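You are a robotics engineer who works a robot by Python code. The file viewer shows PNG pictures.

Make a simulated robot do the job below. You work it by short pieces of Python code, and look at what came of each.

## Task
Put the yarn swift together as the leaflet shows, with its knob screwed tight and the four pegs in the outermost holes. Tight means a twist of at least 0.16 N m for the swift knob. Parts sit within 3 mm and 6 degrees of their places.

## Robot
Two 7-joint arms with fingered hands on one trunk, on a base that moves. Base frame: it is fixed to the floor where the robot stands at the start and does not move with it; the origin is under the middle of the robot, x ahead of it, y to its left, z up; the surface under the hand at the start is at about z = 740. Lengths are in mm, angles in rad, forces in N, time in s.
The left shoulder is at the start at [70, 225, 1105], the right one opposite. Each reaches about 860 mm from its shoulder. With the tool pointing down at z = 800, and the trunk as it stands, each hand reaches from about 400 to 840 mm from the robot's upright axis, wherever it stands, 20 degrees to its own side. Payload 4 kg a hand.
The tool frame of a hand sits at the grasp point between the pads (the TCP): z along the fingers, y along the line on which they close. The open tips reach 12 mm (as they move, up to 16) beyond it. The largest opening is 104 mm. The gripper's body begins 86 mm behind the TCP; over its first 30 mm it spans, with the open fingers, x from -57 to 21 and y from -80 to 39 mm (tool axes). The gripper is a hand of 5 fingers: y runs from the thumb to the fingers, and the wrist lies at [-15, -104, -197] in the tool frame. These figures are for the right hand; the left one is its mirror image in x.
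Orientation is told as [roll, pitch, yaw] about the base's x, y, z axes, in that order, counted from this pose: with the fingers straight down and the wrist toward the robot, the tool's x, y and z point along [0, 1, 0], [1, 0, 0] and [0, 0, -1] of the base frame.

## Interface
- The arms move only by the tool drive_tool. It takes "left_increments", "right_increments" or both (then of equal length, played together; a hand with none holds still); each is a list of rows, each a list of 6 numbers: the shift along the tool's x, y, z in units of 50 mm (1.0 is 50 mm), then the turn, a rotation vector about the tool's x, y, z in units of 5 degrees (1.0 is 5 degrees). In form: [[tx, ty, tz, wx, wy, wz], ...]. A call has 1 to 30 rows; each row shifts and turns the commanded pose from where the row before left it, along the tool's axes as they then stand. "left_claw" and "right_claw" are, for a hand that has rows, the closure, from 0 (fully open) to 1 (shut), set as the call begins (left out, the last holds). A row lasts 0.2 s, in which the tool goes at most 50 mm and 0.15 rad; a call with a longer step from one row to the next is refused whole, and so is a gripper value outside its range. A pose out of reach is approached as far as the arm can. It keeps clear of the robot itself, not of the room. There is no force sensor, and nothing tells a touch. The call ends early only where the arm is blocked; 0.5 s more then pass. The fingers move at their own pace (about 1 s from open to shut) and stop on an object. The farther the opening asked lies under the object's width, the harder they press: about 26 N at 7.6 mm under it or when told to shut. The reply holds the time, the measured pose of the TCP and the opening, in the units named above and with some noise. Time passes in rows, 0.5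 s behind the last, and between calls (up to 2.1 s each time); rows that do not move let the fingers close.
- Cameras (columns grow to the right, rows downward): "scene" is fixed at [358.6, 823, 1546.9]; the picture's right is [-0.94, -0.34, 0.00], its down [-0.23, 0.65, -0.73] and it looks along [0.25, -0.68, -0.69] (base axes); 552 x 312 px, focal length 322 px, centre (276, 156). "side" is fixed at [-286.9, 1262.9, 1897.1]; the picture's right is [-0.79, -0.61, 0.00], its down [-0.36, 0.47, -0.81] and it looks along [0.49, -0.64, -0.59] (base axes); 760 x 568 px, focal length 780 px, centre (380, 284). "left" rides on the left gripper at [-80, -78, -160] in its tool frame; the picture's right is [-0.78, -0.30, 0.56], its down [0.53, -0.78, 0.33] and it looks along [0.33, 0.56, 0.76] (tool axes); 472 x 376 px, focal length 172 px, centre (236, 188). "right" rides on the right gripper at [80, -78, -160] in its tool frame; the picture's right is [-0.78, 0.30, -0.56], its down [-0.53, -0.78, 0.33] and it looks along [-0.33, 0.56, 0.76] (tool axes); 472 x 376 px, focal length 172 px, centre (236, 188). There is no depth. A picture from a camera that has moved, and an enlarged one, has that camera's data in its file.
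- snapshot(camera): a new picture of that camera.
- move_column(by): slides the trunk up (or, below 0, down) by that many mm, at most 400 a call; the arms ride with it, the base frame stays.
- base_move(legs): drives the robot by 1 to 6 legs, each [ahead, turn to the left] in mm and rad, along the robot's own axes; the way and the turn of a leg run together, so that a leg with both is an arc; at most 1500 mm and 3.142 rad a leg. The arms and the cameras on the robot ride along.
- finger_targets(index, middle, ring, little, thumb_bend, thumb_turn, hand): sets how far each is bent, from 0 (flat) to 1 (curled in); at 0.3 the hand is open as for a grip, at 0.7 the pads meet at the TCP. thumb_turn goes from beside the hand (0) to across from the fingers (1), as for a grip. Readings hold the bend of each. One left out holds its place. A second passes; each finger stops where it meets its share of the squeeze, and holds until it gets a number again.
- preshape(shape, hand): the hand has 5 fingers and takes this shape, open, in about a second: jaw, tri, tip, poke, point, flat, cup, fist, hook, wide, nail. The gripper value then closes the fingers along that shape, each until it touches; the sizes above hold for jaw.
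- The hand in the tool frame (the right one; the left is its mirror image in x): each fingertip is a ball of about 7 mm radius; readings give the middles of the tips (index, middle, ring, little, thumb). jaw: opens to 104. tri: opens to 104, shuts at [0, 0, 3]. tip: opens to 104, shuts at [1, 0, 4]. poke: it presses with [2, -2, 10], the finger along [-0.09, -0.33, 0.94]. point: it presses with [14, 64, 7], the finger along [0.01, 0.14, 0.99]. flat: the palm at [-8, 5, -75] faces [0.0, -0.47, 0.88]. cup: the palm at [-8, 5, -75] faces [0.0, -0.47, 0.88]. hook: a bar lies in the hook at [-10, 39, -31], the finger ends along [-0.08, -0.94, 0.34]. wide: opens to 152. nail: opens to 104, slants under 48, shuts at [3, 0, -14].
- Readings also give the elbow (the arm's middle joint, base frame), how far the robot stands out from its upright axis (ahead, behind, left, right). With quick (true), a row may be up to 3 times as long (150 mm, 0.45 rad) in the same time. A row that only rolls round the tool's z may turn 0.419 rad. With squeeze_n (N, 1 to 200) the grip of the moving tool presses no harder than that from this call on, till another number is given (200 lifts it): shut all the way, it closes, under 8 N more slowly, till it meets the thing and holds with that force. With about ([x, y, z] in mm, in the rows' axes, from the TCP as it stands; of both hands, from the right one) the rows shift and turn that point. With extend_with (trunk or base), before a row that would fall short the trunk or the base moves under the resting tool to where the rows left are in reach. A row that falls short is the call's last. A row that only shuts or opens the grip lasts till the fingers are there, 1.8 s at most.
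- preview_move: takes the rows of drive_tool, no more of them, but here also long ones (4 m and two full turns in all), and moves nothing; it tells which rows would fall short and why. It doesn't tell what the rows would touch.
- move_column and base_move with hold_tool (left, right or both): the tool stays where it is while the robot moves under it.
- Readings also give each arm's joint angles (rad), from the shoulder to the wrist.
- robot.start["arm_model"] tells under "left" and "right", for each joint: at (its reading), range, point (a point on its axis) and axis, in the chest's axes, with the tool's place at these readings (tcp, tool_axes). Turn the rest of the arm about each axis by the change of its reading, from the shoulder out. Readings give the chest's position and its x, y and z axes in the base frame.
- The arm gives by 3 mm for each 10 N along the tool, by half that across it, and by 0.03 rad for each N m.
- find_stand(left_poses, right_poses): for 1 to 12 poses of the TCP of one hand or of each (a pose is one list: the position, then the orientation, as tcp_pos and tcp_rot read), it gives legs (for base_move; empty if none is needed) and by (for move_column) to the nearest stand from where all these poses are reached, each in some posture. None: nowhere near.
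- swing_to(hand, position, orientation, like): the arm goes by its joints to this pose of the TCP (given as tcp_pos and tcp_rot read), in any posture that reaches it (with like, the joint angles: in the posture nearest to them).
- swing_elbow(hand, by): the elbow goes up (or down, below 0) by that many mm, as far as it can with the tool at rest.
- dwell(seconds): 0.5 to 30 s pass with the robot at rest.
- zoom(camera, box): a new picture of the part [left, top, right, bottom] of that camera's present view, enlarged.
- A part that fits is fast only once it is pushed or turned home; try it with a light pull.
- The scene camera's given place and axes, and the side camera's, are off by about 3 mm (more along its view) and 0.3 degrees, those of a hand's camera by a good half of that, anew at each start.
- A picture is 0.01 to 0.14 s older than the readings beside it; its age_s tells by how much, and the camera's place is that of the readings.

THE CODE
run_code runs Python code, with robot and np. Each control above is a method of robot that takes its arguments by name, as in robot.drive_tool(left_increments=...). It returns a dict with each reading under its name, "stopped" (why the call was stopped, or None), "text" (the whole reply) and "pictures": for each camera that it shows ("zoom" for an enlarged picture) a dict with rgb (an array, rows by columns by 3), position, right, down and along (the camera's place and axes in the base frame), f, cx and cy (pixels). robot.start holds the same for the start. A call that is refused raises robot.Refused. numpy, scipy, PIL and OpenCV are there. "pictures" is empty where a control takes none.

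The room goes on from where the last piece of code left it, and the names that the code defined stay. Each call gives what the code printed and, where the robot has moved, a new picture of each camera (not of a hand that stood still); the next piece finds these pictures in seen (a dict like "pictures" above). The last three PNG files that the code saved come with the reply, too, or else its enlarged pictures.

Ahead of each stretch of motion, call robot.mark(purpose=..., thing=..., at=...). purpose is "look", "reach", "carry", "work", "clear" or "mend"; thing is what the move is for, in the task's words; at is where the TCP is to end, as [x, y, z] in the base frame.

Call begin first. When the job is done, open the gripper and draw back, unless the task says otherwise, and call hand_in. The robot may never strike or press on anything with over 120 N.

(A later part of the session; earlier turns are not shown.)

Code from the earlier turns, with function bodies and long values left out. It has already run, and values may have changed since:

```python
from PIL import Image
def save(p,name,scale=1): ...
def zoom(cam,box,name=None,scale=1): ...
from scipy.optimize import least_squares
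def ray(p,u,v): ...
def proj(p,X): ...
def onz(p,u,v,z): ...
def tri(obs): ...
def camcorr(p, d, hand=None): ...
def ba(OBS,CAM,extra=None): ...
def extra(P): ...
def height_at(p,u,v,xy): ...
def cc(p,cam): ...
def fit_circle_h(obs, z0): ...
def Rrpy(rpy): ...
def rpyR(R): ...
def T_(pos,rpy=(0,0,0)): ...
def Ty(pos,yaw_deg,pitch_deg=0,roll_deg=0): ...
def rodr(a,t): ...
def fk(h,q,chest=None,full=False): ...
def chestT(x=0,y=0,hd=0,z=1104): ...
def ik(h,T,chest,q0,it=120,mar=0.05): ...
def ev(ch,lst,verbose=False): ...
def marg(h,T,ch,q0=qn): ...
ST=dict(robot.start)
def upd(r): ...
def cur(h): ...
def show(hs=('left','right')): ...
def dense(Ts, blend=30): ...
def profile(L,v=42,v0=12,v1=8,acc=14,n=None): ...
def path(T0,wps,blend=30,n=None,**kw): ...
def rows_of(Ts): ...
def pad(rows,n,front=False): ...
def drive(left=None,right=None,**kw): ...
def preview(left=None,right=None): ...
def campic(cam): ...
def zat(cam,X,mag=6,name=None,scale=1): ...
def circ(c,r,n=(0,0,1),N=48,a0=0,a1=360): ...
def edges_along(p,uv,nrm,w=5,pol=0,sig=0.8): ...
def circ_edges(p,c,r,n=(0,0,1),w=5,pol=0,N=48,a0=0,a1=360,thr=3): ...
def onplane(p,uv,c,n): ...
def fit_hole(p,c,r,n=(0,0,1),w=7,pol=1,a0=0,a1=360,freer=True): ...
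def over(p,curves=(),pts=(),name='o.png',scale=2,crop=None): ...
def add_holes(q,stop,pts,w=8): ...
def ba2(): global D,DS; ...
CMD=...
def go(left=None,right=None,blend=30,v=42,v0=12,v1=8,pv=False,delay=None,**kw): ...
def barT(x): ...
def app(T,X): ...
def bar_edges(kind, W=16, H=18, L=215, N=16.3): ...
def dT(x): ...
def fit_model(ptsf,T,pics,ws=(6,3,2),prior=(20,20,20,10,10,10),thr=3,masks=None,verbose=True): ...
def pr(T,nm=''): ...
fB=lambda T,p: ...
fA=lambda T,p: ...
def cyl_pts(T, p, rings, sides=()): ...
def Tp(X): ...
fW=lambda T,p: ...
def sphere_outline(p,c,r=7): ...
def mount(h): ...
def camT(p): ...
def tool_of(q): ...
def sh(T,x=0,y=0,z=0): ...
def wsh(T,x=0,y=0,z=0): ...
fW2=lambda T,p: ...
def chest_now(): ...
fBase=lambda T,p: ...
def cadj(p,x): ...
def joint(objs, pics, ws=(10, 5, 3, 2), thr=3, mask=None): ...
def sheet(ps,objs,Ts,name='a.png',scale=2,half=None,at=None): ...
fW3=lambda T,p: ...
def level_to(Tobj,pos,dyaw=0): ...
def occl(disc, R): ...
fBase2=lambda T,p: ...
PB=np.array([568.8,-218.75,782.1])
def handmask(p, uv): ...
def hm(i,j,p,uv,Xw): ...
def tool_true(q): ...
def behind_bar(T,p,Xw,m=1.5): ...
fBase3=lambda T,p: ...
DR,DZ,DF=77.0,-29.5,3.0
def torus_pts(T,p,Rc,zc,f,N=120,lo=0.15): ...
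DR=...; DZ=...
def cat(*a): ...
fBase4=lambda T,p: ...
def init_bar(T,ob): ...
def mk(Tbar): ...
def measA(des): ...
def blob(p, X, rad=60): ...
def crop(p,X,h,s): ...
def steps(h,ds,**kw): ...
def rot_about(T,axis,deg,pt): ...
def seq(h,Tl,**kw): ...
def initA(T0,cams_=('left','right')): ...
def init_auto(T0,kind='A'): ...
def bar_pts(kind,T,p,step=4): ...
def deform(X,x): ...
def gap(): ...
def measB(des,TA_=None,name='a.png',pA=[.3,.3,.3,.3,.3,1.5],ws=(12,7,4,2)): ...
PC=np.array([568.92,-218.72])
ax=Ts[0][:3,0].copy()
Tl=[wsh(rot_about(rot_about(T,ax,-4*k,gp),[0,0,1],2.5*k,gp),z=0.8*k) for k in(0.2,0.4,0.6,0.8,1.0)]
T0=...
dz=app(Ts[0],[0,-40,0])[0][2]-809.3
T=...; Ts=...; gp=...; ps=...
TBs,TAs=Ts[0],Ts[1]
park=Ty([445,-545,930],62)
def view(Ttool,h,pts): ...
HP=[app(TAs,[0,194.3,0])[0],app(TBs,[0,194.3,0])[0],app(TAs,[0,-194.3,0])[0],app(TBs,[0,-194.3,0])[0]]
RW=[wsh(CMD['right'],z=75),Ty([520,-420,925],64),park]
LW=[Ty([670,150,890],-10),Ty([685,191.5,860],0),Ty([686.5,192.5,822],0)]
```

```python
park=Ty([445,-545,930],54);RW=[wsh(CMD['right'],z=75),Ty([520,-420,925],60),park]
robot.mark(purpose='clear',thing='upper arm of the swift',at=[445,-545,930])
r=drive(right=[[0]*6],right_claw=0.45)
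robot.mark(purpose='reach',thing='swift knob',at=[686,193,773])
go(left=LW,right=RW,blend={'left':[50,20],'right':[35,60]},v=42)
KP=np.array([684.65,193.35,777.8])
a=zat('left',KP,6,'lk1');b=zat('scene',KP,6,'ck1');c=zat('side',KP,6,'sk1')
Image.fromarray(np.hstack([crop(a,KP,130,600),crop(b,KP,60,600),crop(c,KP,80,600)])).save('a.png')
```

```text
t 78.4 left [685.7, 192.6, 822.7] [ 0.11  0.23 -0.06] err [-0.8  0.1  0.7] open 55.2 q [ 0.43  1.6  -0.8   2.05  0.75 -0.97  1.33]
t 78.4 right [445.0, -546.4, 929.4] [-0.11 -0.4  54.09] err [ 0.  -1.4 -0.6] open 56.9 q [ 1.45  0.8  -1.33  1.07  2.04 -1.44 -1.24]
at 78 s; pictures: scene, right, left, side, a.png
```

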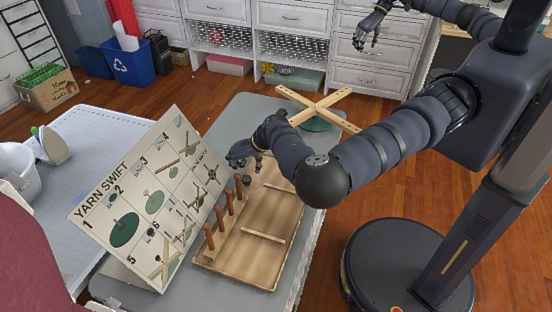

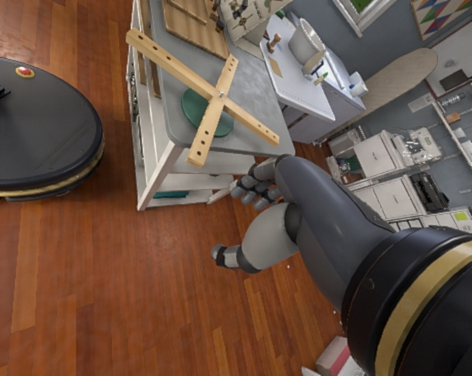

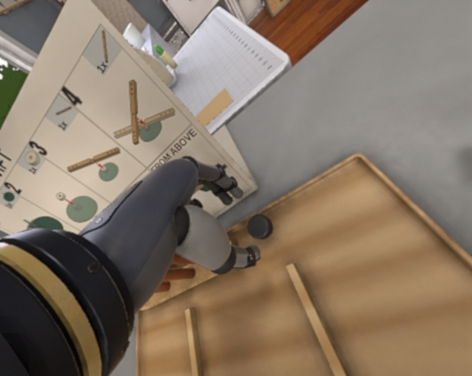

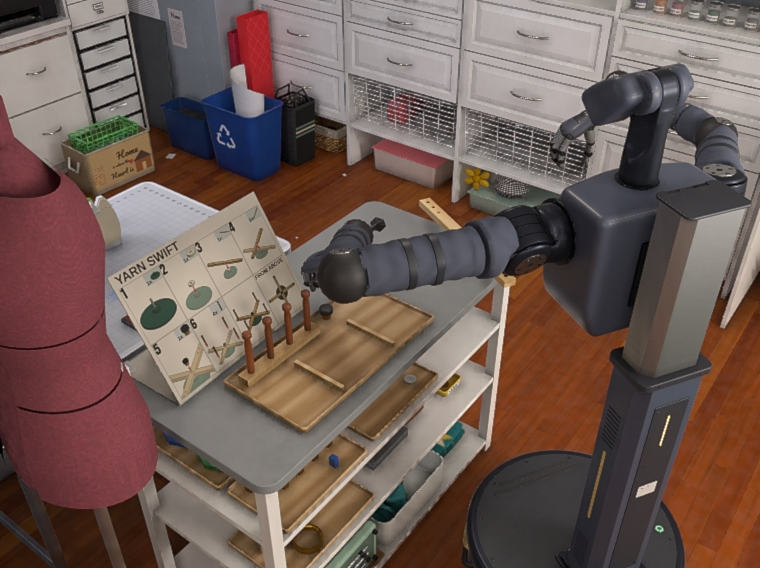

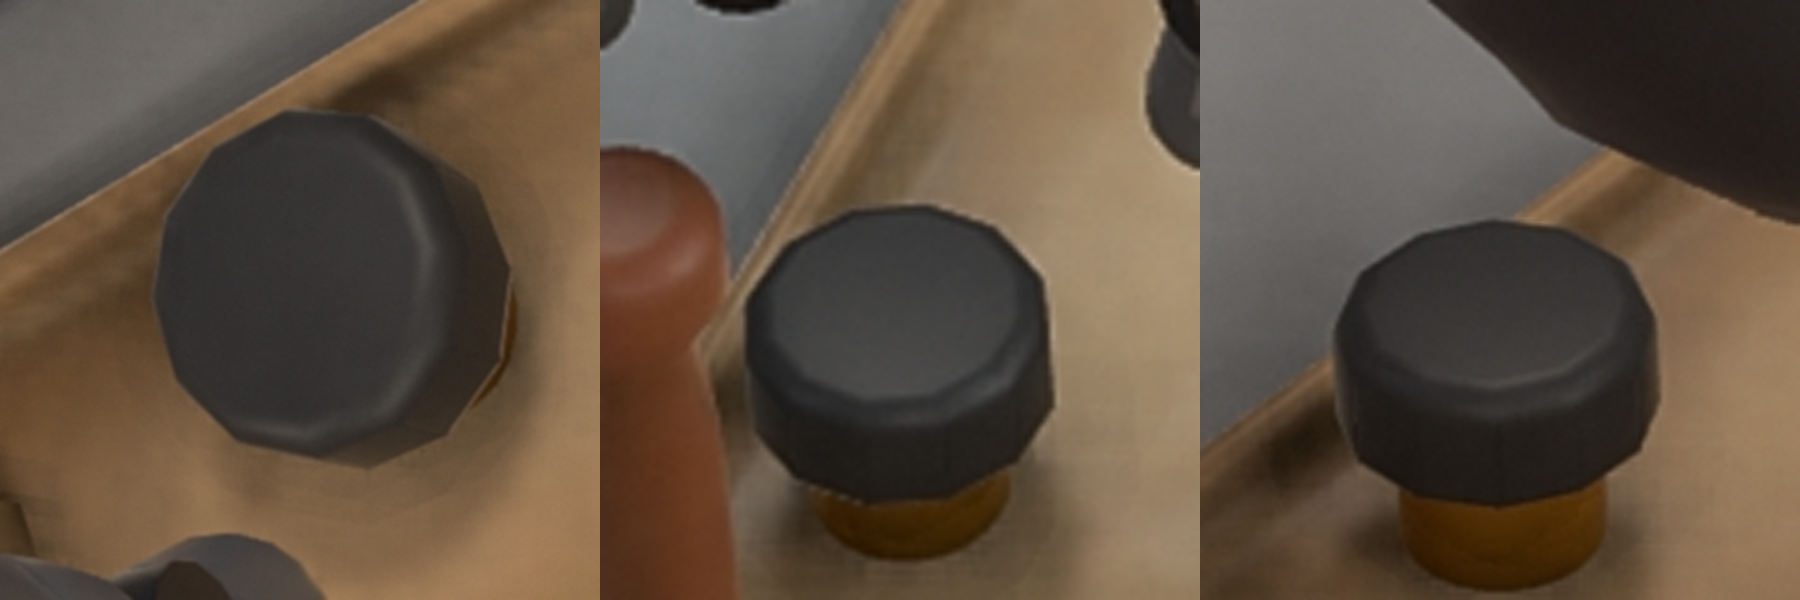

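```python
from scipy.spatial import ConvexHull
KD=dict(R=17.0,Rt=15.0,c=2.0,H=14.0,r=10.7,L=29.0)
def knob_pts(T,p,kd=None,stem=True):
    k=kd or KD;a=np.radians(np.arange(12)*30.)
    V=np.vstack([np.stack([r*np.cos(a),r*np.sin(a),np.full(12,z)],1) for r,z in((k['Rt'],0),(k['R'],-k['c']),(k['R'],-k['H']))])
    uv=proj(p,app(T,V));h=ConvexHull(uv);X=[];Tg=[]
    for i,j in zip(h.vertices,np.roll(h.vertices,-1)):
        d=V[j]-V[i];l=np.linalg.norm(d)
        for t in np.arange(1.0,l-0.5,1.6):X.append(V[i]+d*t/l);Tg.append(d/l)
    X,Tg=np.array(X),np.array(Tg)
    if stem:
        S,Sg=cyl_pts(T,p,[(k['r'],-k['L'],'near')],[(k['r'],-k['L']+1,k['r'],-k['H']-1)])
        ok=(proj(p,app(T,S))@h.equations[:,:2].T+h.equations[:,2]).max(1)>1.5
        X,Tg=cat((X,Tg),(S[ok],Sg[ok]))
    return X,Tg
best=None
for yw in(0,10,20):
    T0=barT([*KP,0,0,yw]);Tk,pk=joint([(knob_pts,T0,[2,2,2,.01,.01,10])],[a,b,c],ws=(10,6,3,2));pr(Tk[0])
    sc=0
    for p in pk:
        X,Tg=knob_pts(Tk[0],p);uv=proj(p,app(Tk[0],X));tg=proj(p,app(Tk[0],X+.01*Tg))-uv;nr=np.stack([tg[:,1],-tg[:,0]],1);nr/=np.linalg.norm(nr,axis=1)[:,None]
        e,st=edges_along(p,uv,nr,4);sc+=np.nanmean(np.abs(((e-uv)*nr).sum(1)))
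    if best is None or sc<best[0]:best=(sc,Tk,pk)
_,Tk,pk=best
keys=list(KD)
for it in range(3):
    def ctr(kd):
        out=[]
        for p in pk:
            X,Tg=knob_pts(Tk[0],p,kd);uv=proj(p,app(Tk[0],X));out.append(uv)
        return out
    E=[]
    for p in pk:
        X,Tg=knob_pts(Tk[0],p);uv=proj(p,app(Tk[0],X));tg=proj(p,app(Tk[0],X+.01*Tg))-uv;nr=np.stack([tg[:,1],-tg[:,0]],1);nr/=np.linalg.norm(nr,axis=1)[:,None]
        e,st=edges_along(p,uv,nr,4);ok=st>3;E.append((p,X[ok],nr[ok],e[ok]))
    def dk(X,x):
        X=X.copy();r=np.hypot(X[:,0],X[:,1]);head=r>12.5
        X[:,:2]*=np.where(head,1+x[0]/17,1+x[1]/10.7)[:,None]
        X[:,2]+=np.where(head,np.interp(-X[:,2],[0,KD['c'],KD['H']],[0,0,-x[2]]),-x[3]);return X+x[4:7]
    s=least_squares(lambda x:np.r_[np.concatenate([((proj(p,app(Tk[0],dk(X,x)))-e)*nr).sum(1) for p,X,nr,e in E]),x*0.3],np.zeros(7),loss='cauchy',f_scale=.4)
    KD['R']+=s.x[0];KD['Rt']+=s.x[0];KD['r']+=s.x[1];KD['H']+=s.x[2];KD['L']+=s.x[3]
    Tk,pk=joint([(knob_pts,Tk[0]@Tp(s.x[4:7]),[2,2,2,.01,.01,10])],[a,b,c],ws=(6,3,2))
print(KD);pr(Tk[0],'knob');TL=tool_true(pk[0]);print('in tool',(np.linalg.inv(TL)@Tk[0])[:3,3],TL[:3,3]-CMD['left'][:3,3])
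sheet(pk,[(knob_pts,)],Tk,half=100,at=KP-[0,0,10],scale=3)
```

```text
[(0, 'left', 68, 0.28), (0, 'scene', 77, 0.4), (0, 'side', 69, 0.4)]
cam adj {'left': [-2.9, -2.46, 4.07, -0.07, 0.11, 0.01], 'scene': [0.1, 0.03, 0.02, 0.0, -0.0, 0.0], 'side': [-0.06, 0.02, -0.07, 0.0, 0.01, -0.0]}
 [686.36 192.65 775.57] roll,pitch,yaw [ 0.   -0.   11.77]
[(0, 'left', 68, 0.33), (0, 'scene', 78, 0.43), (0, 'side', 66, 0.41)]
cam adj {'left': [-2.64, -1.91, 3.37, -0.05, 0.11, 0.02], 'scene': [0.09, 0.03, 0.02, 0.0, -0.0, 0.0], 'side': [-0.06, 0.01, -0.06, 0.0, 0.01, -0.0]}
 [686.18 192.83 775.82] roll,pitch,yaw [ 0.   -0.   11.05]
[(0, 'left', 69, 0.32), (0, 'scene', 78, 0.41), (0, 'side', 66, 0.41)]
cam adj {'left': [-2.89, -2.42, 4.05, -0.07, 0.11, 0.02], 'scene': [0.1, 0.04, 0.02, 0.0, -0.0, 0.0], 'side': [-0.07, 0.01, -0.07, 0.0, 0.01, -0.0]}
 [686.32 192.68 775.61] roll,pitch,yaw [ 0.   -0.   11.74]
[(0, 'left', 70, 0.32), (0, 'scene', 87, 0.21), (0, 'side', 92, 0.21)]
cam adj {'left': [-2.18, -1.93, 1.65, -0.03, 0.04, 0.01], 'scene': [0.13, 0.04, 0.04, 0.0, -0.0, 0.0], 'side': [-0.09, -0.0, -0.07, 0.0, 0.01, -0.0]}
[(0, 'left', 53, 0.31), (0, 'scene', 88, 0.22), (0, 'side', 92, 0.24)]
cam adj {'left': [-1.51, -0.98, 0.67, -0.07, 0.11, 0.03], 'scene': [0.1, 0.02, 0.03, -0.0, -0.0, 0.0], 'side': [-0.07, -0.01, -0.05, 0.0, 0.01, -0.0]}
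[(0, 'left', 72, 0.23), (0, 'scene', 88, 0.23), (0, 'side', 94, 0.23)]
cam adj {'left': [-1.83, -0.88, 0.76, -0.02, 0.09, 0.03], 'scene': [0.09, 0.02, 0.02, 0.0, -0.0, 0.0], 'side': [-0.05, -0.01, -0.04, 0.0, 0.0, -0.0]}
{'R': np.float64(16.65126025446071), 'Rt': np.float64(14.651260254460711), 'c': 2.0, 'H': np.float64(13.667501672355066), 'r': np.float64(10.688438683194608), 'L': np.float64(29.591851490976048)}
knob [685.93 192.87 776.46] roll,pitch,yaw [ 0.   -0.   11.54]
in tool [ 1.54  2.07 46.46] [-2.36 -1.24  0.93]
at 78 s; pictures: a.png
```

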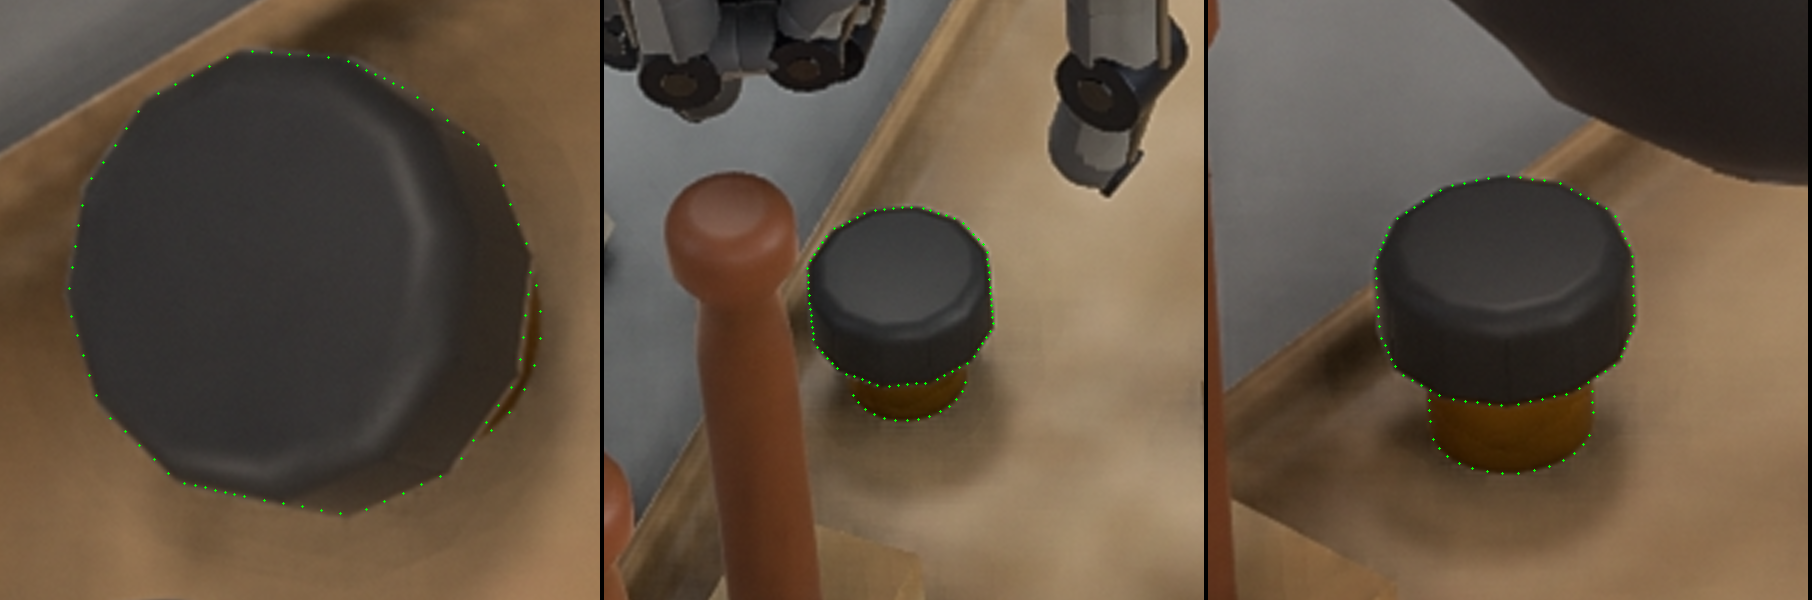

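```python
T=CMD['left']
go(left=[sh(T,0.5,4.2,22),sh(T,0.5,4.2,50.7)],v=18,v1=4,blend=10)
r=drive(left=[[0]*6],left_claw=1.0,squeeze_n=16)
print(ST['left_fingertips'],ST['left_opening'])
a=zat('left',KP,6,'lk2');b=zat('scene',KP,6,'ck2');c=zat('side',KP,6,'sk2')
Tk2,pk=joint([(knob_pts,Tk[0],[2,2,1,2,2,5])],[a,b,c],ws=(10,6,3,2));pr(Tk2[0])
TL=tool_true(pk[0]);GK=np.linalg.inv(TL)@Tk2[0];print(GK)
sheet(pk,[(knob_pts,)],Tk2,half=140,at=KP-[0,0,10],scale=2)
```

```text
t 79.6 left [690.5, 192.1, 771.1] [ 0.    0.29 -0.06] err [-0.2 -0.9 -0.2] open 55.2 q [ 0.37  1.5  -0.85  1.97  0.62 -0.92  1.38]
[[-8.7, 16.8, 4.2], [9.3, 19.7, 3.0], [25.0, -7.5, -59.6], [35.9, -6.4, -65.9], [-0.3, -20.5, 3.2]] 23.8
[(0, 'left', 59, 0.3), (0, 'scene', 69, 0.22), (0, 'side', 54, 0.19)]
cam adj {'left': [-1.21, -1.09, 0.49, 0.05, -0.0, 0.01], 'scene': [0.06, 0.02, 0.01, 0.0, -0.0, 0.0], 'side': [-0.05, -0.01, -0.03, 0.0, 0.0, -0.0]}
 [687.08 193.27 776.75] roll,pitch,yaw [ 1.41 -0.2  11.44]
[[ 0.2   0.98  0.01  2.91]
 [ 0.98 -0.2   0.02 -1.43]
 [ 0.02  0.01 -1.   -4.43]
 [ 0.    0.    0.    1.  ]]
at 82 s; pictures: scene, left, side, a.png
```

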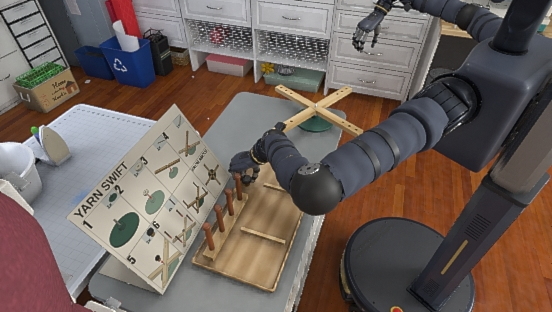

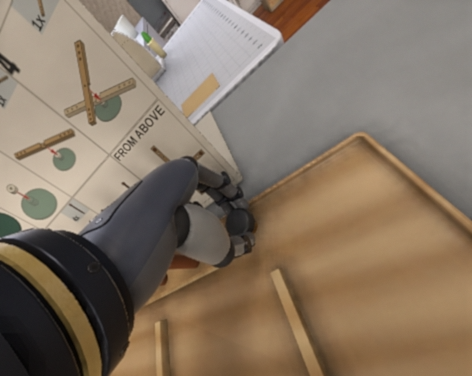

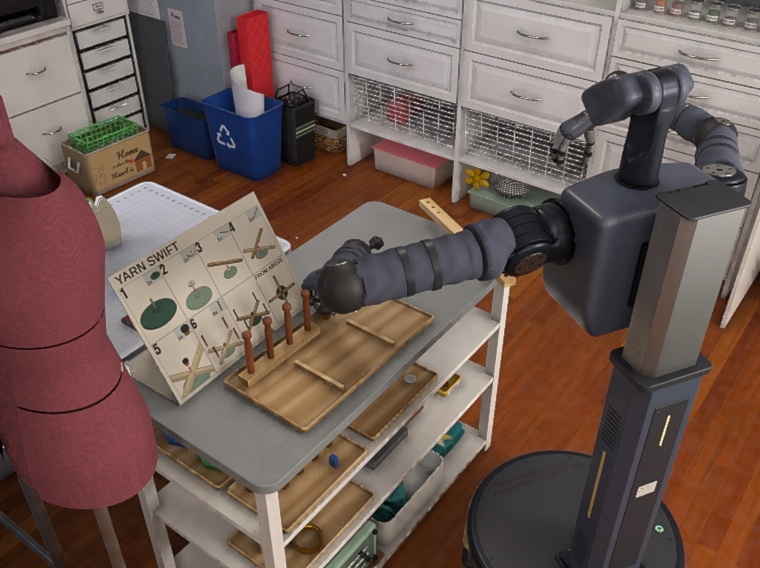

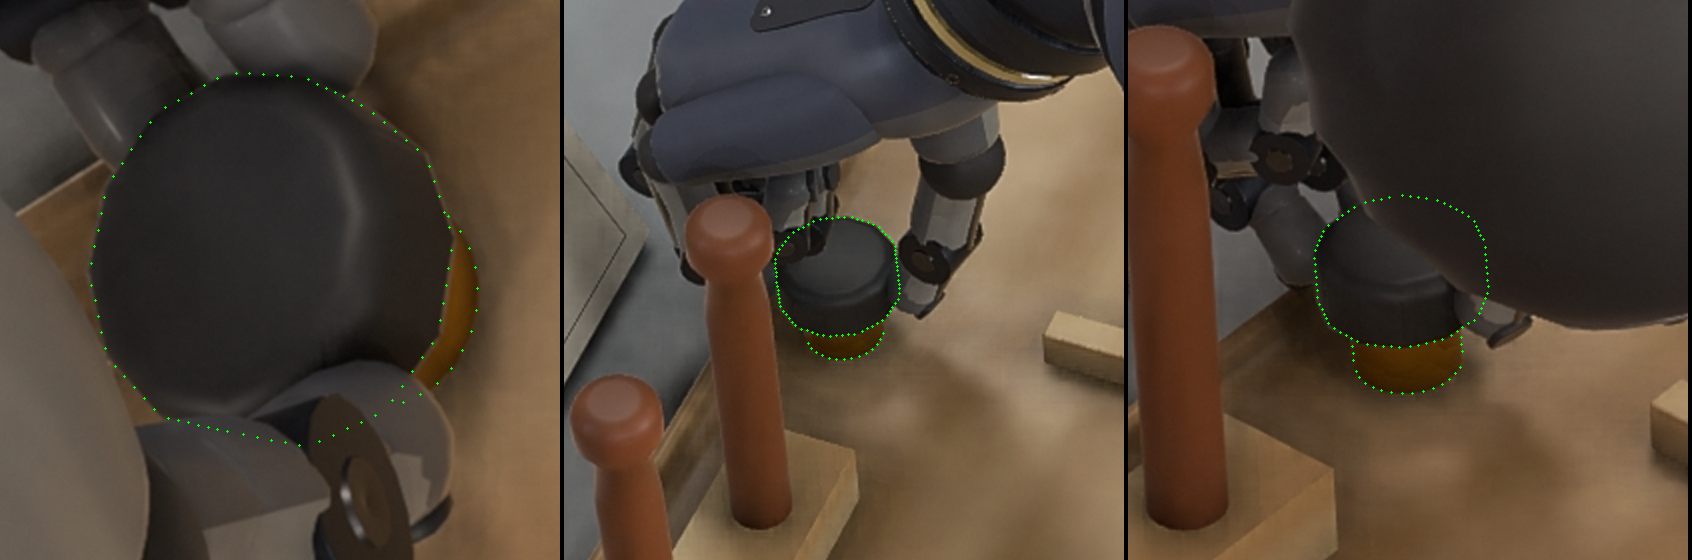

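```python
desK=barT([*PC,861.5,0,0,11.44]);tgt=desK@np.linalg.inv(GK);tgt=wsh(tgt,1.0,2.0,0.3)
robot.mark(purpose='carry',thing='swift knob',at=[569,-219,842])
W_=[wsh(CMD['left'],-3,-6,75),Ty([600,-150,885],0),wsh(tgt,z=22),tgt]
pvr=robot.preview_move(left_increments=rows_of(path(CMD['left'],W_,blend=[35,40,18])))['text'];print(pvr)
if 'every row is in reach' in pvr:
    go(left=W_,blend=[35,40,18],v=42,v0=8,v1=5)
    print(robot.preview_move(left_increments=[[0,0,0.3,0,0,0]]+[[0,0,0,0,0,4.0]]*9)['text'])
    def measK(des,name='a.png',prior=[2,2,2,2,2,6],ws=(12,7,4,2),pA=[.3,.3,.3,.5,.5,3],extra_=()):
        global TAs,TBs
        pics=[zat('left',PB+[0,0,50],4),zat('right',PB+[0,0,45],6),zat('left',app(TAs,[0,-120,0])[0],2),zat('left',app(TBs,[0,120,0])[0],2),zat('right',app(TAs,[0,-165,0])[0],6),zat('right',app(TBs,[0,165,0])[0],6),zat('right',app(TBs,[0,-165,0])[0],6)]+[zat(c_,PB+[0,0,45],6) for c_ in extra_]
        def m(i,j,p,uv,Xw):
            if i==0: return np.full(len(uv),j in(0,1) or j>6)
            ok=hm(i,j,p,uv,Xw)&occl([des[:3,3],des[:3,3]-[0,0,14]],17.5)(1,j,p,uv,Xw)&occl([des[:3,3]-[0,0,22],des[:3,3]-[0,0,29]],11.5)(1,j,p,uv,Xw)
            if i==3: ok&=(Xw[:,2]>810)|~(behind_bar(TAs,p,Xw)|behind_bar(TBs,p,Xw))
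            if i==1: ok&=np.linalg.norm(Xw[:,:2]-PC,axis=1)>28
            if i==2: ok&=np.linalg.norm(Xw[:,:2]-PC,axis=1)>28
            return ok
        fBase5=lambda T,p:cat(cyl_pts(T,p,[(2.7,39.7,'all')],[(3.85,29,3.85,38)]),torus_pts(T,p,DR,DZ,DF))
        objs=[(knob_pts,des,prior),(fA,TAs,pA),(fB,TBs,pA),(fBase5,Tp(PB),[.3,.3,.3,.01,.01,.01])]
        Ts,ps=joint(objs,pics,ws=ws,mask=m);pr(Ts[0],'knob');pr(Ts[1],'A');pr(Ts[2],'B');pr(Ts[3],'base');TAs,TBs=Ts[1],Ts[2]
        print('knob bottom - pin top',app(Ts[0],[0,0,-KD['L']])[0]-Ts[3][:3,3]-[0,0,39.7])
        TLt=tool_true(ps[0]);G=np.linalg.inv(TLt)@Ts[0];print('true-cmd',TLt[:3,3]-CMD['left'][:3,3],'in hand',G[:3,3],np.degrees([G[0,2],G[1,2],np.arctan2(G[0,0],G[1,0])]))
        sheet(ps[:2]+ps[7:],objs,Ts,half=150,at=PB+[0,0,50],scale=2,name=name);return Ts,ps
    Ts,ps=measK(desK)
```

```text
every row is in reach
left fingertips at the last pose, as now bent (base frame): [[588.0, -229.0, 853.0], [590.0, -211.0, 853.0], [563.0, -196.0, 917.0], [562.0, -185.0, 923.0], [550.0, -220.0, 853.0]]
t 85.5 left [569.9, -220.5, 857.8] [ 0.52 -0.8   0.  ] err [-1.5 -0.9  0.4] open 22.7 q [ 1.01  0.26 -1.11  1.73  0.34 -1.97  1.52]
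every row is in reach
left fingertips at the last pose, as now bent (base frame): [[554.0, -210.0, 838.0], [552.0, -228.0, 838.0], [574.0, -245.0, 907.0], [574.0, -257.0, 912.0], [592.0, -219.0, 839.0]]
[(0, 'left', 62, 0.3), (1, 'left', 19, 0.1), (2, 'left', 46, 0.01), (3, 'left', 14, 0.31), (0, 'right', 79, 0.22), (1, 'right', 165, 0.22), (2, 'right', 101, 0.03), (3, 'right', 35, 0.37), (1, 'left', 141, 0.08), (2, 'left', 165, 0.02), (3, 'left', 27, 0.21), (1, 'left', 47, 0.18), (2, 'left', 130, 0.23), (3, 'left', 19, 0.17), (1, 'right', 212, 0.05), (2, 'right', 18, 0.26), (3, 'right', 15, 0.14), (2, 'right', 174, 0.04), (2, 'right', 227, 0.19), (3, 'right', 14, 0.22)]
cam adj {'left': [-0.77, 0.93, -0.04, -0.05, -0.11, 0.18], 'right': [-0.08, 1.97, -1.2, -0.0, -0.0, 0.01]}
knob [ 567.84 -217.07  862.26] roll,pitch,yaw [-0.31 -0.5  11.71]
A [ 569.01 -218.8   809.15] roll,pitch,yaw [  0.26   0.01 -26.78]
B [ 568.81 -219.19  809.17] roll,pitch,yaw [-0.21  0.08 63.31]
base [ 568.83 -218.62  782.26] roll,pitch,yaw [ 0.  0. -0.]
knob bottom - pin top [-0.78  1.33 10.71]
true-cmd [-1.52 -0.61  0.06] in hand [ 3.18 -1.97 -4.83] [ 0.86  0.66 11.52]
at 86 s; pictures: scene, left, side, a.png
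```

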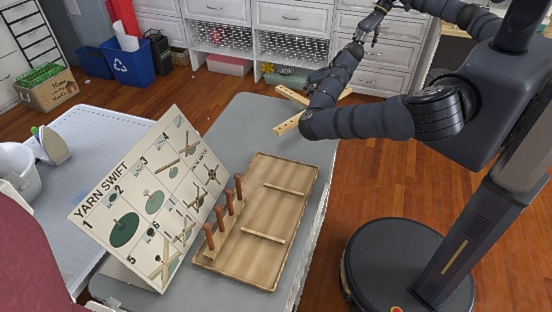

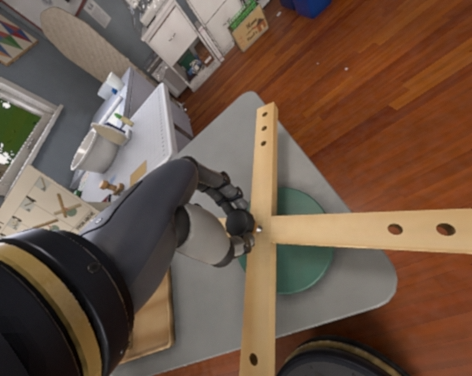

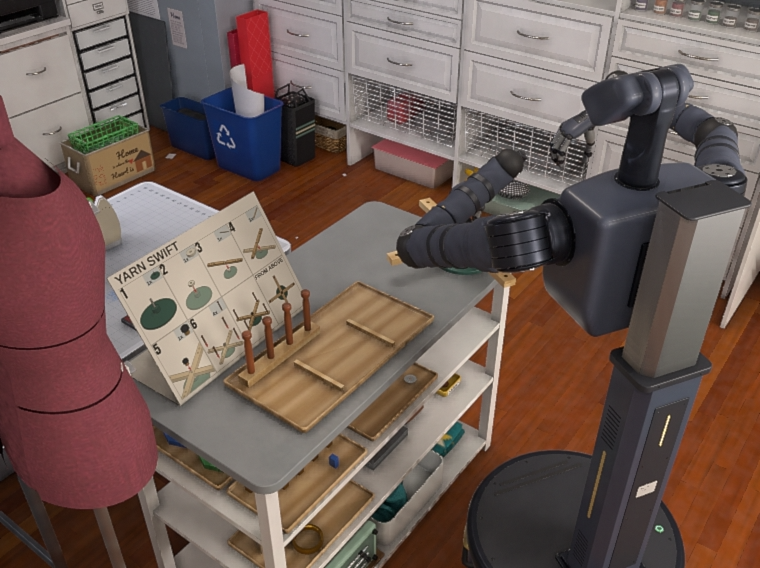

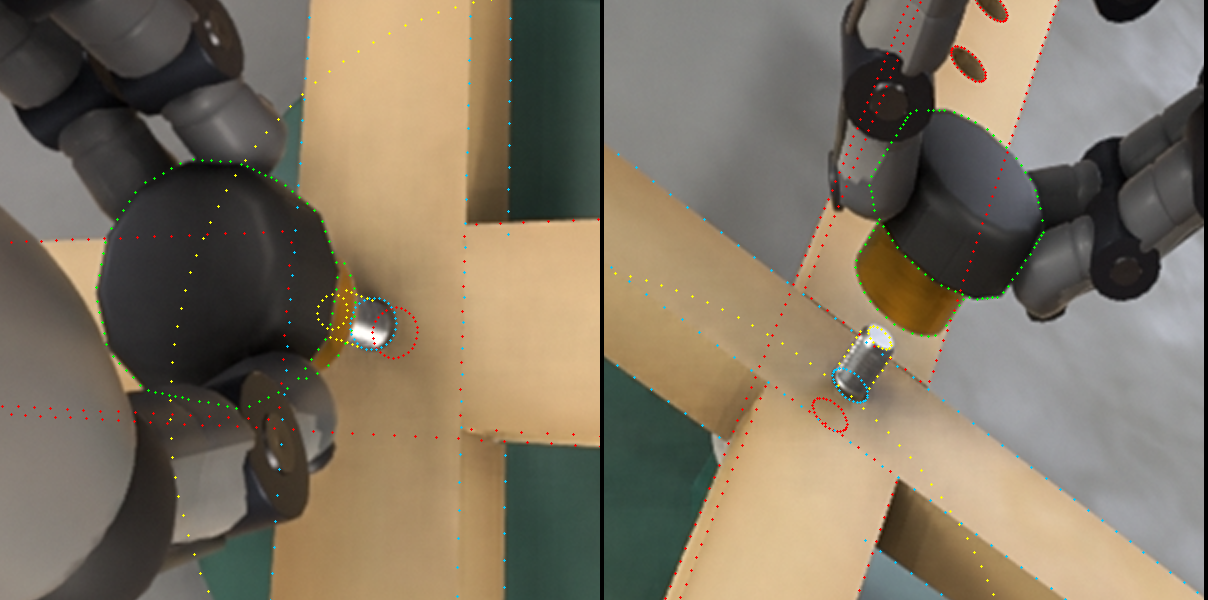

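```python
PC=np.array([568.86,-218.70])
des=level_to(Ts[0],[*PC,821.9+KD['L']+3]);tgt=des@np.linalg.inv(Ts[0])@CMD['left']
seq('left',[wsh(tgt,z=4),tgt,wsh(tgt,z=-2.5),wsh(tgt,z=-4.5),wsh(tgt,z=-6.5)])
Ts,ps=measK(wsh(des,z=-5.5))
```

```text
t 86.8 left [570.9, -220.4, 843.2] [ 0.63 -0.92  0.06] err [-1.5  0.8  0.1] open 23.9
[(0, 'left', 64, 0.4), (1, 'left', 20, 0.12), (2, 'left', 41, 0.03), (3, 'left', 11, 0.14), (0, 'right', 79, 0.2), (1, 'right', 132, 0.22), (2, 'right', 105, 0.0), (3, 'right', 13, 0.78), (1, 'left', 142, 0.07), (2, 'left', 152, 0.23), (3, 'left', 26, 0.19), (1, 'left', 45, 0.18), (2, 'left', 119, 0.2), (3, 'left', 16, 0.2), (1, 'right', 212, 0.02), (2, 'right', 18, 0.25), (3, 'right', 15, 0.39), (2, 'right', 171, 0.01), (2, 'right', 228, 0.22), (3, 'right', 15, 0.23)]
cam adj {'left': [-0.35, -0.4, 1.39, -0.01, -0.04, 0.11], 'right': [0.28, 1.87, -0.99, 0.02, 0.09, 0.0]}
knob [ 568.9  -218.1   847.56] roll,pitch,yaw [0.11 0.52 9.37]
A [ 569.02 -218.87  809.2 ] roll,pitch,yaw [  0.41  -0.01 -26.8 ]
B [ 568.84 -219.25  809.23] roll,pitch,yaw [-0.29  0.23 63.33]
base [ 568.77 -218.69  782.01] roll,pitch,yaw [-0.  0. -0.]
knob bottom - pin top [ 0.03  0.84 -3.74]
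true-cmd [-1.79 -0.07 -0.58] in hand [ 3.25 -1.64 -5.05] [0.44 1.04 9.18]
at 87 s; pictures: scene, left, side, a.png
```

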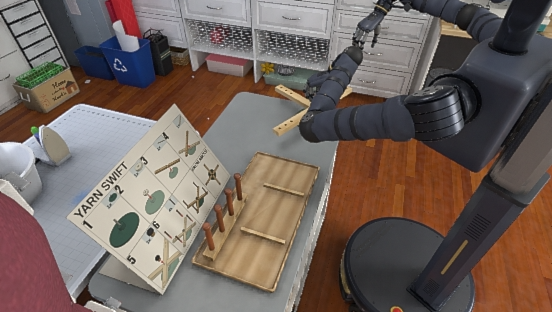

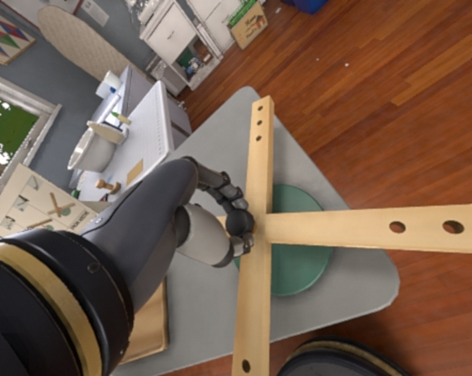

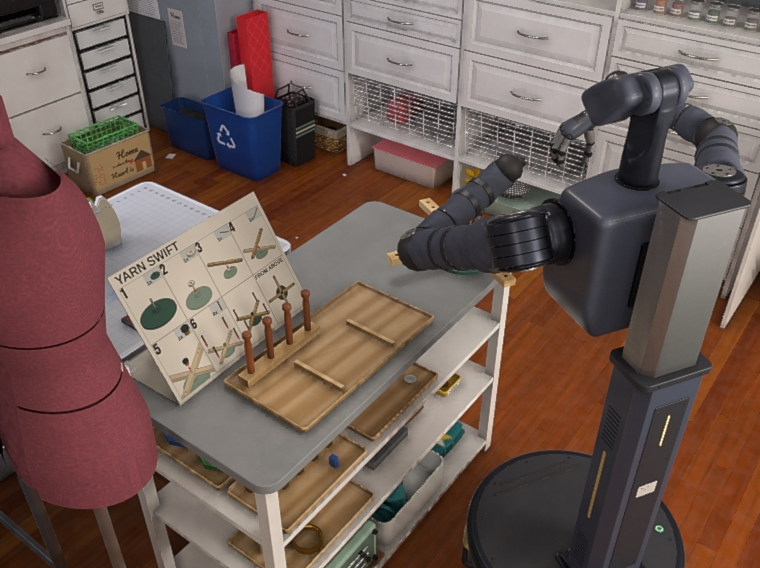

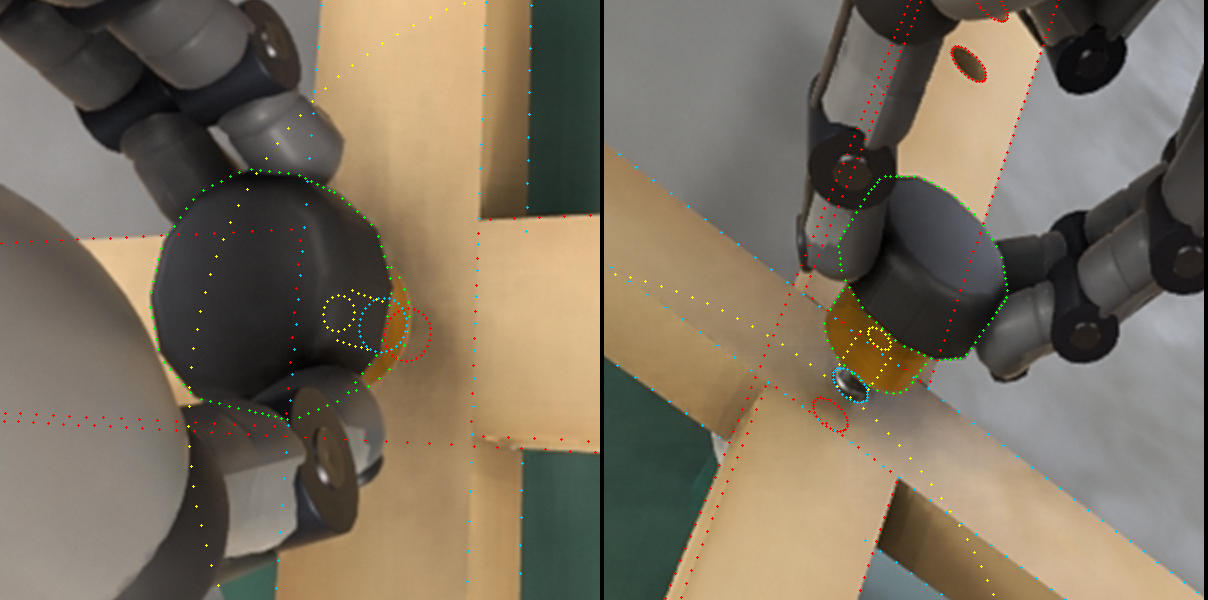

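```python
steps('left',[(0,-0.5,-1.0),(0,0,-1.0),(0,0,-1.2)])
Ts,ps=measK(wsh(Ts[0],0,-0.4,-2))
```

```text
t 87.6 left [572.5, -221.4, 839.7] [ 0.63 -0.92  0.06] err [ 0.1  0.3 -0.2] open 23.9
[(0, 'left', 61, 0.4), (1, 'left', 24, 0.11), (2, 'left', 39, 0.04), (3, 'left', 10, 0.33), (0, 'right', 78, 0.19), (1, 'right', 118, 0.21), (2, 'right', 105, 0.01), (3, 'right', 11, 0.51), (1, 'left', 141, 0.03), (2, 'left', 132, 0.18), (3, 'left', 26, 0.21), (1, 'left', 44, 0.22), (2, 'left', 114, 0.07), (3, 'left', 15, 0.21), (1, 'right', 212, 0.03), (2, 'right', 18, 0.25), (3, 'right', 15, 0.26), (2, 'right', 166, 0.02), (2, 'right', 228, 0.23), (3, 'right', 15, 0.26)]
cam adj {'left': [-0.89, 0.14, 0.29, 0.03, 0.02, 0.17], 'right': [0.33, 1.86, -0.9, 0.04, 0.13, -0.04]}
knob [ 568.98 -218.75  844.85] roll,pitch,yaw [0.01 0.28 9.75]
A [ 569.07 -218.92  809.24] roll,pitch,yaw [  0.42  -0.02 -26.85]
B [ 568.85 -219.3   809.28] roll,pitch,yaw [-0.3   0.25 63.25]
base [ 568.75 -218.72  782.05] roll,pitch,yaw [-0.  0. -0.]
knob bottom - pin top [ 0.19  0.11 -6.5 ]
true-cmd [-1.63 -0.23 -0.09] in hand [ 3.25 -1.73 -5.05] [0.66 0.83 9.62]
at 88 s; pictures: scene, side, a.png
```

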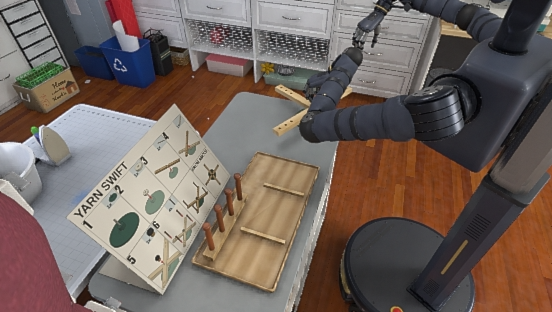

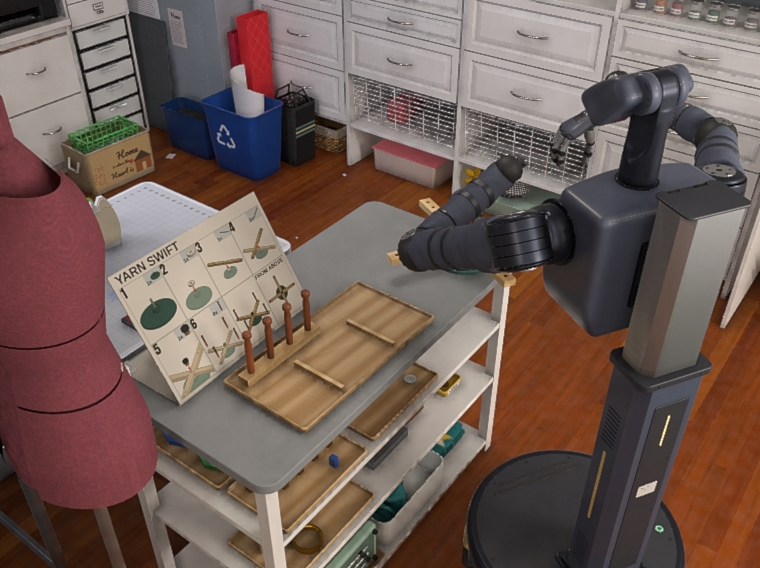

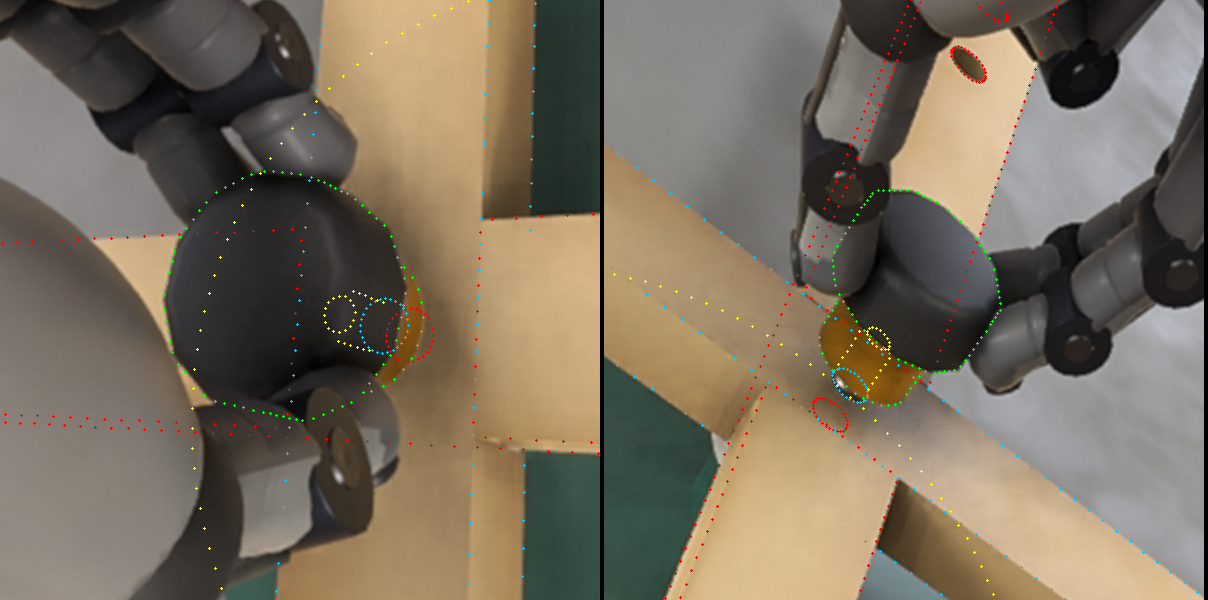

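```python
AX=app(CMD['left'],[3.2,-1.2,0])[0]
def ease(n):
    u=np.linspace(0,1,n+1)[1:];return u-np.sin(2*np.pi*u)/(2*np.pi)*0.6
def twist(deg,dz=0,n=None,dz0=0,**kw):
    n=n or int(np.ceil(abs(deg)/15));T=CMD['left']
    Tl=[wsh(rot_about(T,[0,0,1],deg*k,AX),z=dz0*min(1,(i+1)/2)+dz*k) for i,k in enumerate(ease(n))]
    pv=robot.preview_move(left_increments=rows_of([T]+Tl))['text']
    if 'every row is in reach' not in pv: print(pv);return False
    seq('left',Tl,quick=True,**kw);return True
robot.mark(purpose='work',thing='swift knob',at=[569,-219,838])
K0=Ts[0]
if twist(-170,dz=-1.0,dz0=-1.2,n=14):
    print(ST['left_joint angles'],ST['left_fingertips'])
    Ts,ps=measK(wsh(rot_about(K0,[0,0,1],-170,K0[:3,3]),z=-1.2))
```

```text
t 90.8 left [569.6, -215.6, 839.6] [   1.2    -0.8  -169.94] err [ 0.1 -0.1  1.9] open 22.5
[1.236, 0.251, -1.159, 0.946, 1.775, -1.752, -1.749] [[-8.8, 14.3, 3.8], [8.9, 19.3, 3.9], [25.3, -5.2, -64.6], [36.6, -5.2, -70.9], [-0.9, -20.8, 3.0]]
[(0, 'left', 66, 0.3), (1, 'left', 17, 0.16), (2, 'left', 37, 0.02), (3, 'left', 6, 0.57), (0, 'right', 80, 0.19), (1, 'right', 126, 0.2), (2, 'right', 106, 0.0), (3, 'right', 10, 0.35), (1, 'left', 21, 0.22), (2, 'left', 158, 0.24), (3, 'left', 23, 0.25), (1, 'left', 22, 0.2), (2, 'left', 222, 0.26), (3, 'left', 16, 0.35), (1, 'right', 213, 0.03), (2, 'right', 19, 0.25), (3, 'right', 14, 0.27), (2, 'right', 187, 0.01), (2, 'right', 227, 0.03), (3, 'right', 15, 0.16)]
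cam adj {'left': [-2.02, -0.6, 0.41, 0.08, 0.21, 0.08], 'right': [-0.08, 1.59, -0.01, 0.04, 0.15, -0.01]}
knob [ 569.08 -218.87  844.37] roll,pitch,yaw [  -0.56   -0.21 -156.4 ]
A [ 569.05 -219.03  809.36] roll,pitch,yaw [  0.33  -0.01 -26.9 ]
B [ 568.88 -219.29  809.29] roll,pitch,yaw [-0.37  0.27 63.19]
base [ 568.87 -218.69  781.93] roll,pitch,yaw [-0. -0. -0.]
knob bottom - pin top [-0.1  -0.2  -6.85]
true-cmd [-3.79 -0.87  1.77] in hand [ 3.13 -2.8  -4.91] [ 1.38  0.46 13.49]
at 91 s; pictures: scene, left, side, a.png
```

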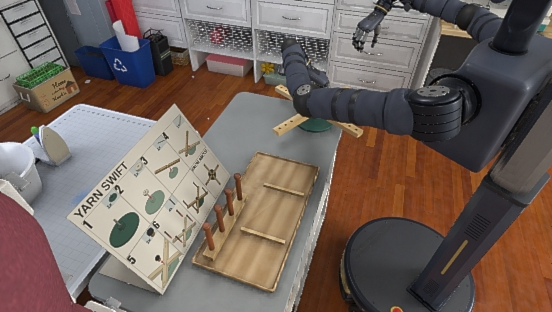

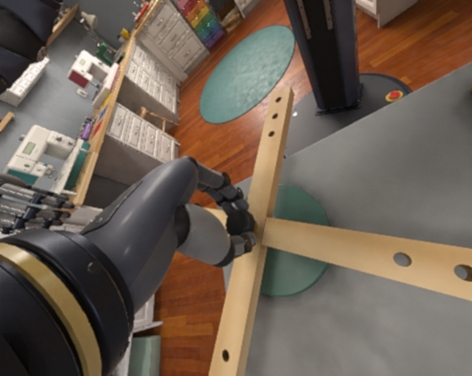

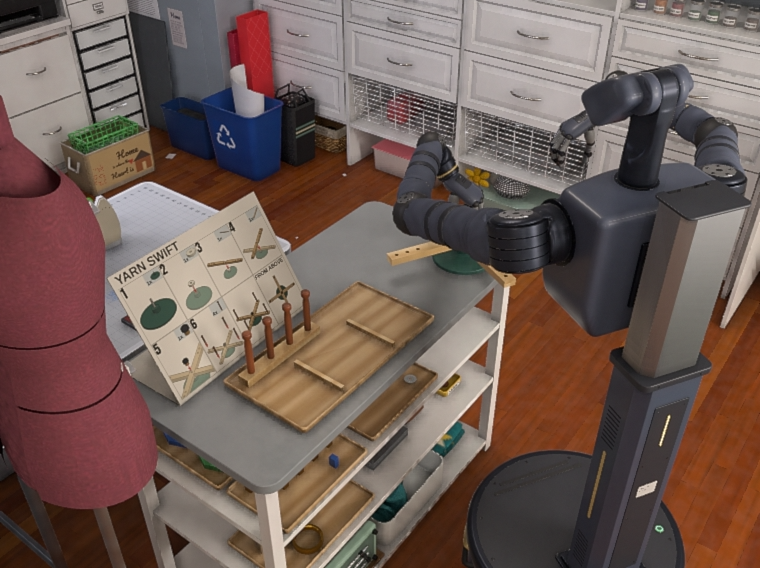

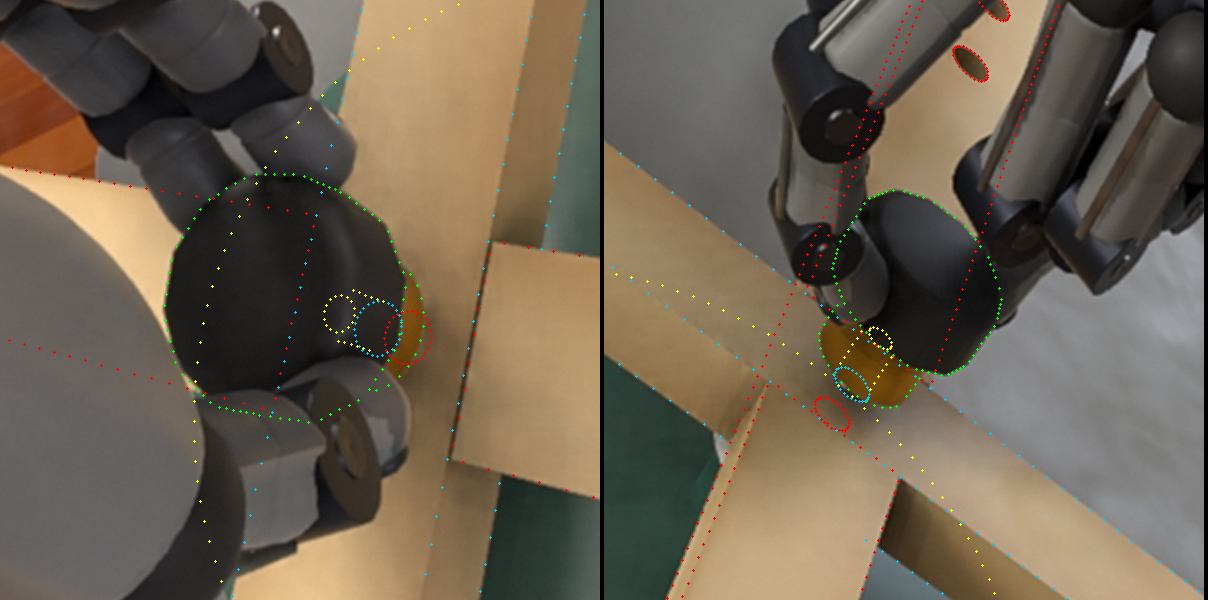

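```python
KZ=[844.85,844.37]
def yaw_cmd(): return np.degrees(rpyR(CMD['left'][:3,:3]))[2]
def rot_rows(deg,n,dz=0,lead=0):
    T=CMD['left'];return [T]*lead+[wsh(rot_about(T,[0,0,1],deg*k,AX),z=dz*k) for k in ease(n)]
def stroke(Kc,back=170,fwd=170,feed=1.0,sq=16,nb=11,nf=12,meas=True):
    dz=(Kc[2,3]-4.7)-CMD['left'][2,3]
    seq('left',rot_rows(back,nb,dz,lead=1),quick=True,left_claw=0.53)
    seq('left',rot_rows(-fwd,nf,-feed,lead=3),quick=True,left_claw=1.0,squeeze_n=sq)
    print(ST['left_fingertips'],ST['left_joint angles'])
    if meas:
        Ts,ps=measK(wsh(rot_about(Kc,[0,0,1],-fwd+3,Kc[:3,3]),z=-0.55),prior=[2,2,2,2,2,10]);KZ.append(round(Ts[0][2,3],2));print(KZ);return Ts,ps
Ts,ps=stroke(Ts[0])
```

```text
t 94.5 left [571.2, -221.9, 838.9] [ 1.03 -0.92  0.17] err [-1.2 -0.2 -0.8] open 49.0
t 98.8 left [570.2, -213.9, 839.0] [   1.15   -0.97 -170.05] err [0.7 1.6 0.3] open 22.6
[[-9.5, 14.4, 3.3], [10.6, 18.8, 3.6], [26.1, -5.2, -64.9], [36.9, -5.7, -69.8], [-1.3, -20.4, 2.7]] [1.292, 0.269, -1.283, 0.946, 1.881, -1.703, -1.759]
[(0, 'left', 55, 0.32), (1, 'left', 17, 0.06), (2, 'left', 38, 0.02), (3, 'left', 4, 0.84), (0, 'right', 76, 0.2), (1, 'right', 125, 0.21), (2, 'right', 111, 0.01), (3, 'right', 11, 0.41), (1, 'left', 21, 0.22), (2, 'left', 158, 0.24), (3, 'left', 22, 0.29), (1, 'left', 23, 0.15), (2, 'left', 223, 0.25), (3, 'left', 15, 0.19), (1, 'right', 211, 0.04), (2, 'right', 17, 0.25), (3, 'right', 14, 0.42), (2, 'right', 187, 0.01), (2, 'right', 227, 0.02), (3, 'right', 13, 0.28)]
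cam adj {'left': [-2.22, -0.41, 0.12, 0.05, 0.19, -0.05], 'right': [0.68, 0.48, -0.13, -0.02, 0.15, -0.04]}
knob [ 568.9  -218.89  843.85] roll,pitch,yaw [ 0.03  0.11 40.49]
A [ 569.01 -219.11  809.43] roll,pitch,yaw [  0.3   -0.02 -26.95]
B [ 568.88 -219.32  809.3 ] roll,pitch,yaw [-0.44  0.24 63.12]
base [ 568.91 -218.65  782.02] roll,pitch,yaw [-0. -0. -0.]
knob bottom - pin top [-0.06 -0.21 -7.46]
true-cmd [-3.68  0.29  0.59] in hand [ 4.2  -2.33 -4.56] [   1.15    0.93 -149.51]
[844.85, 844.37, np.float64(843.85)]
at 99 s; pictures: scene, side, a.png
```

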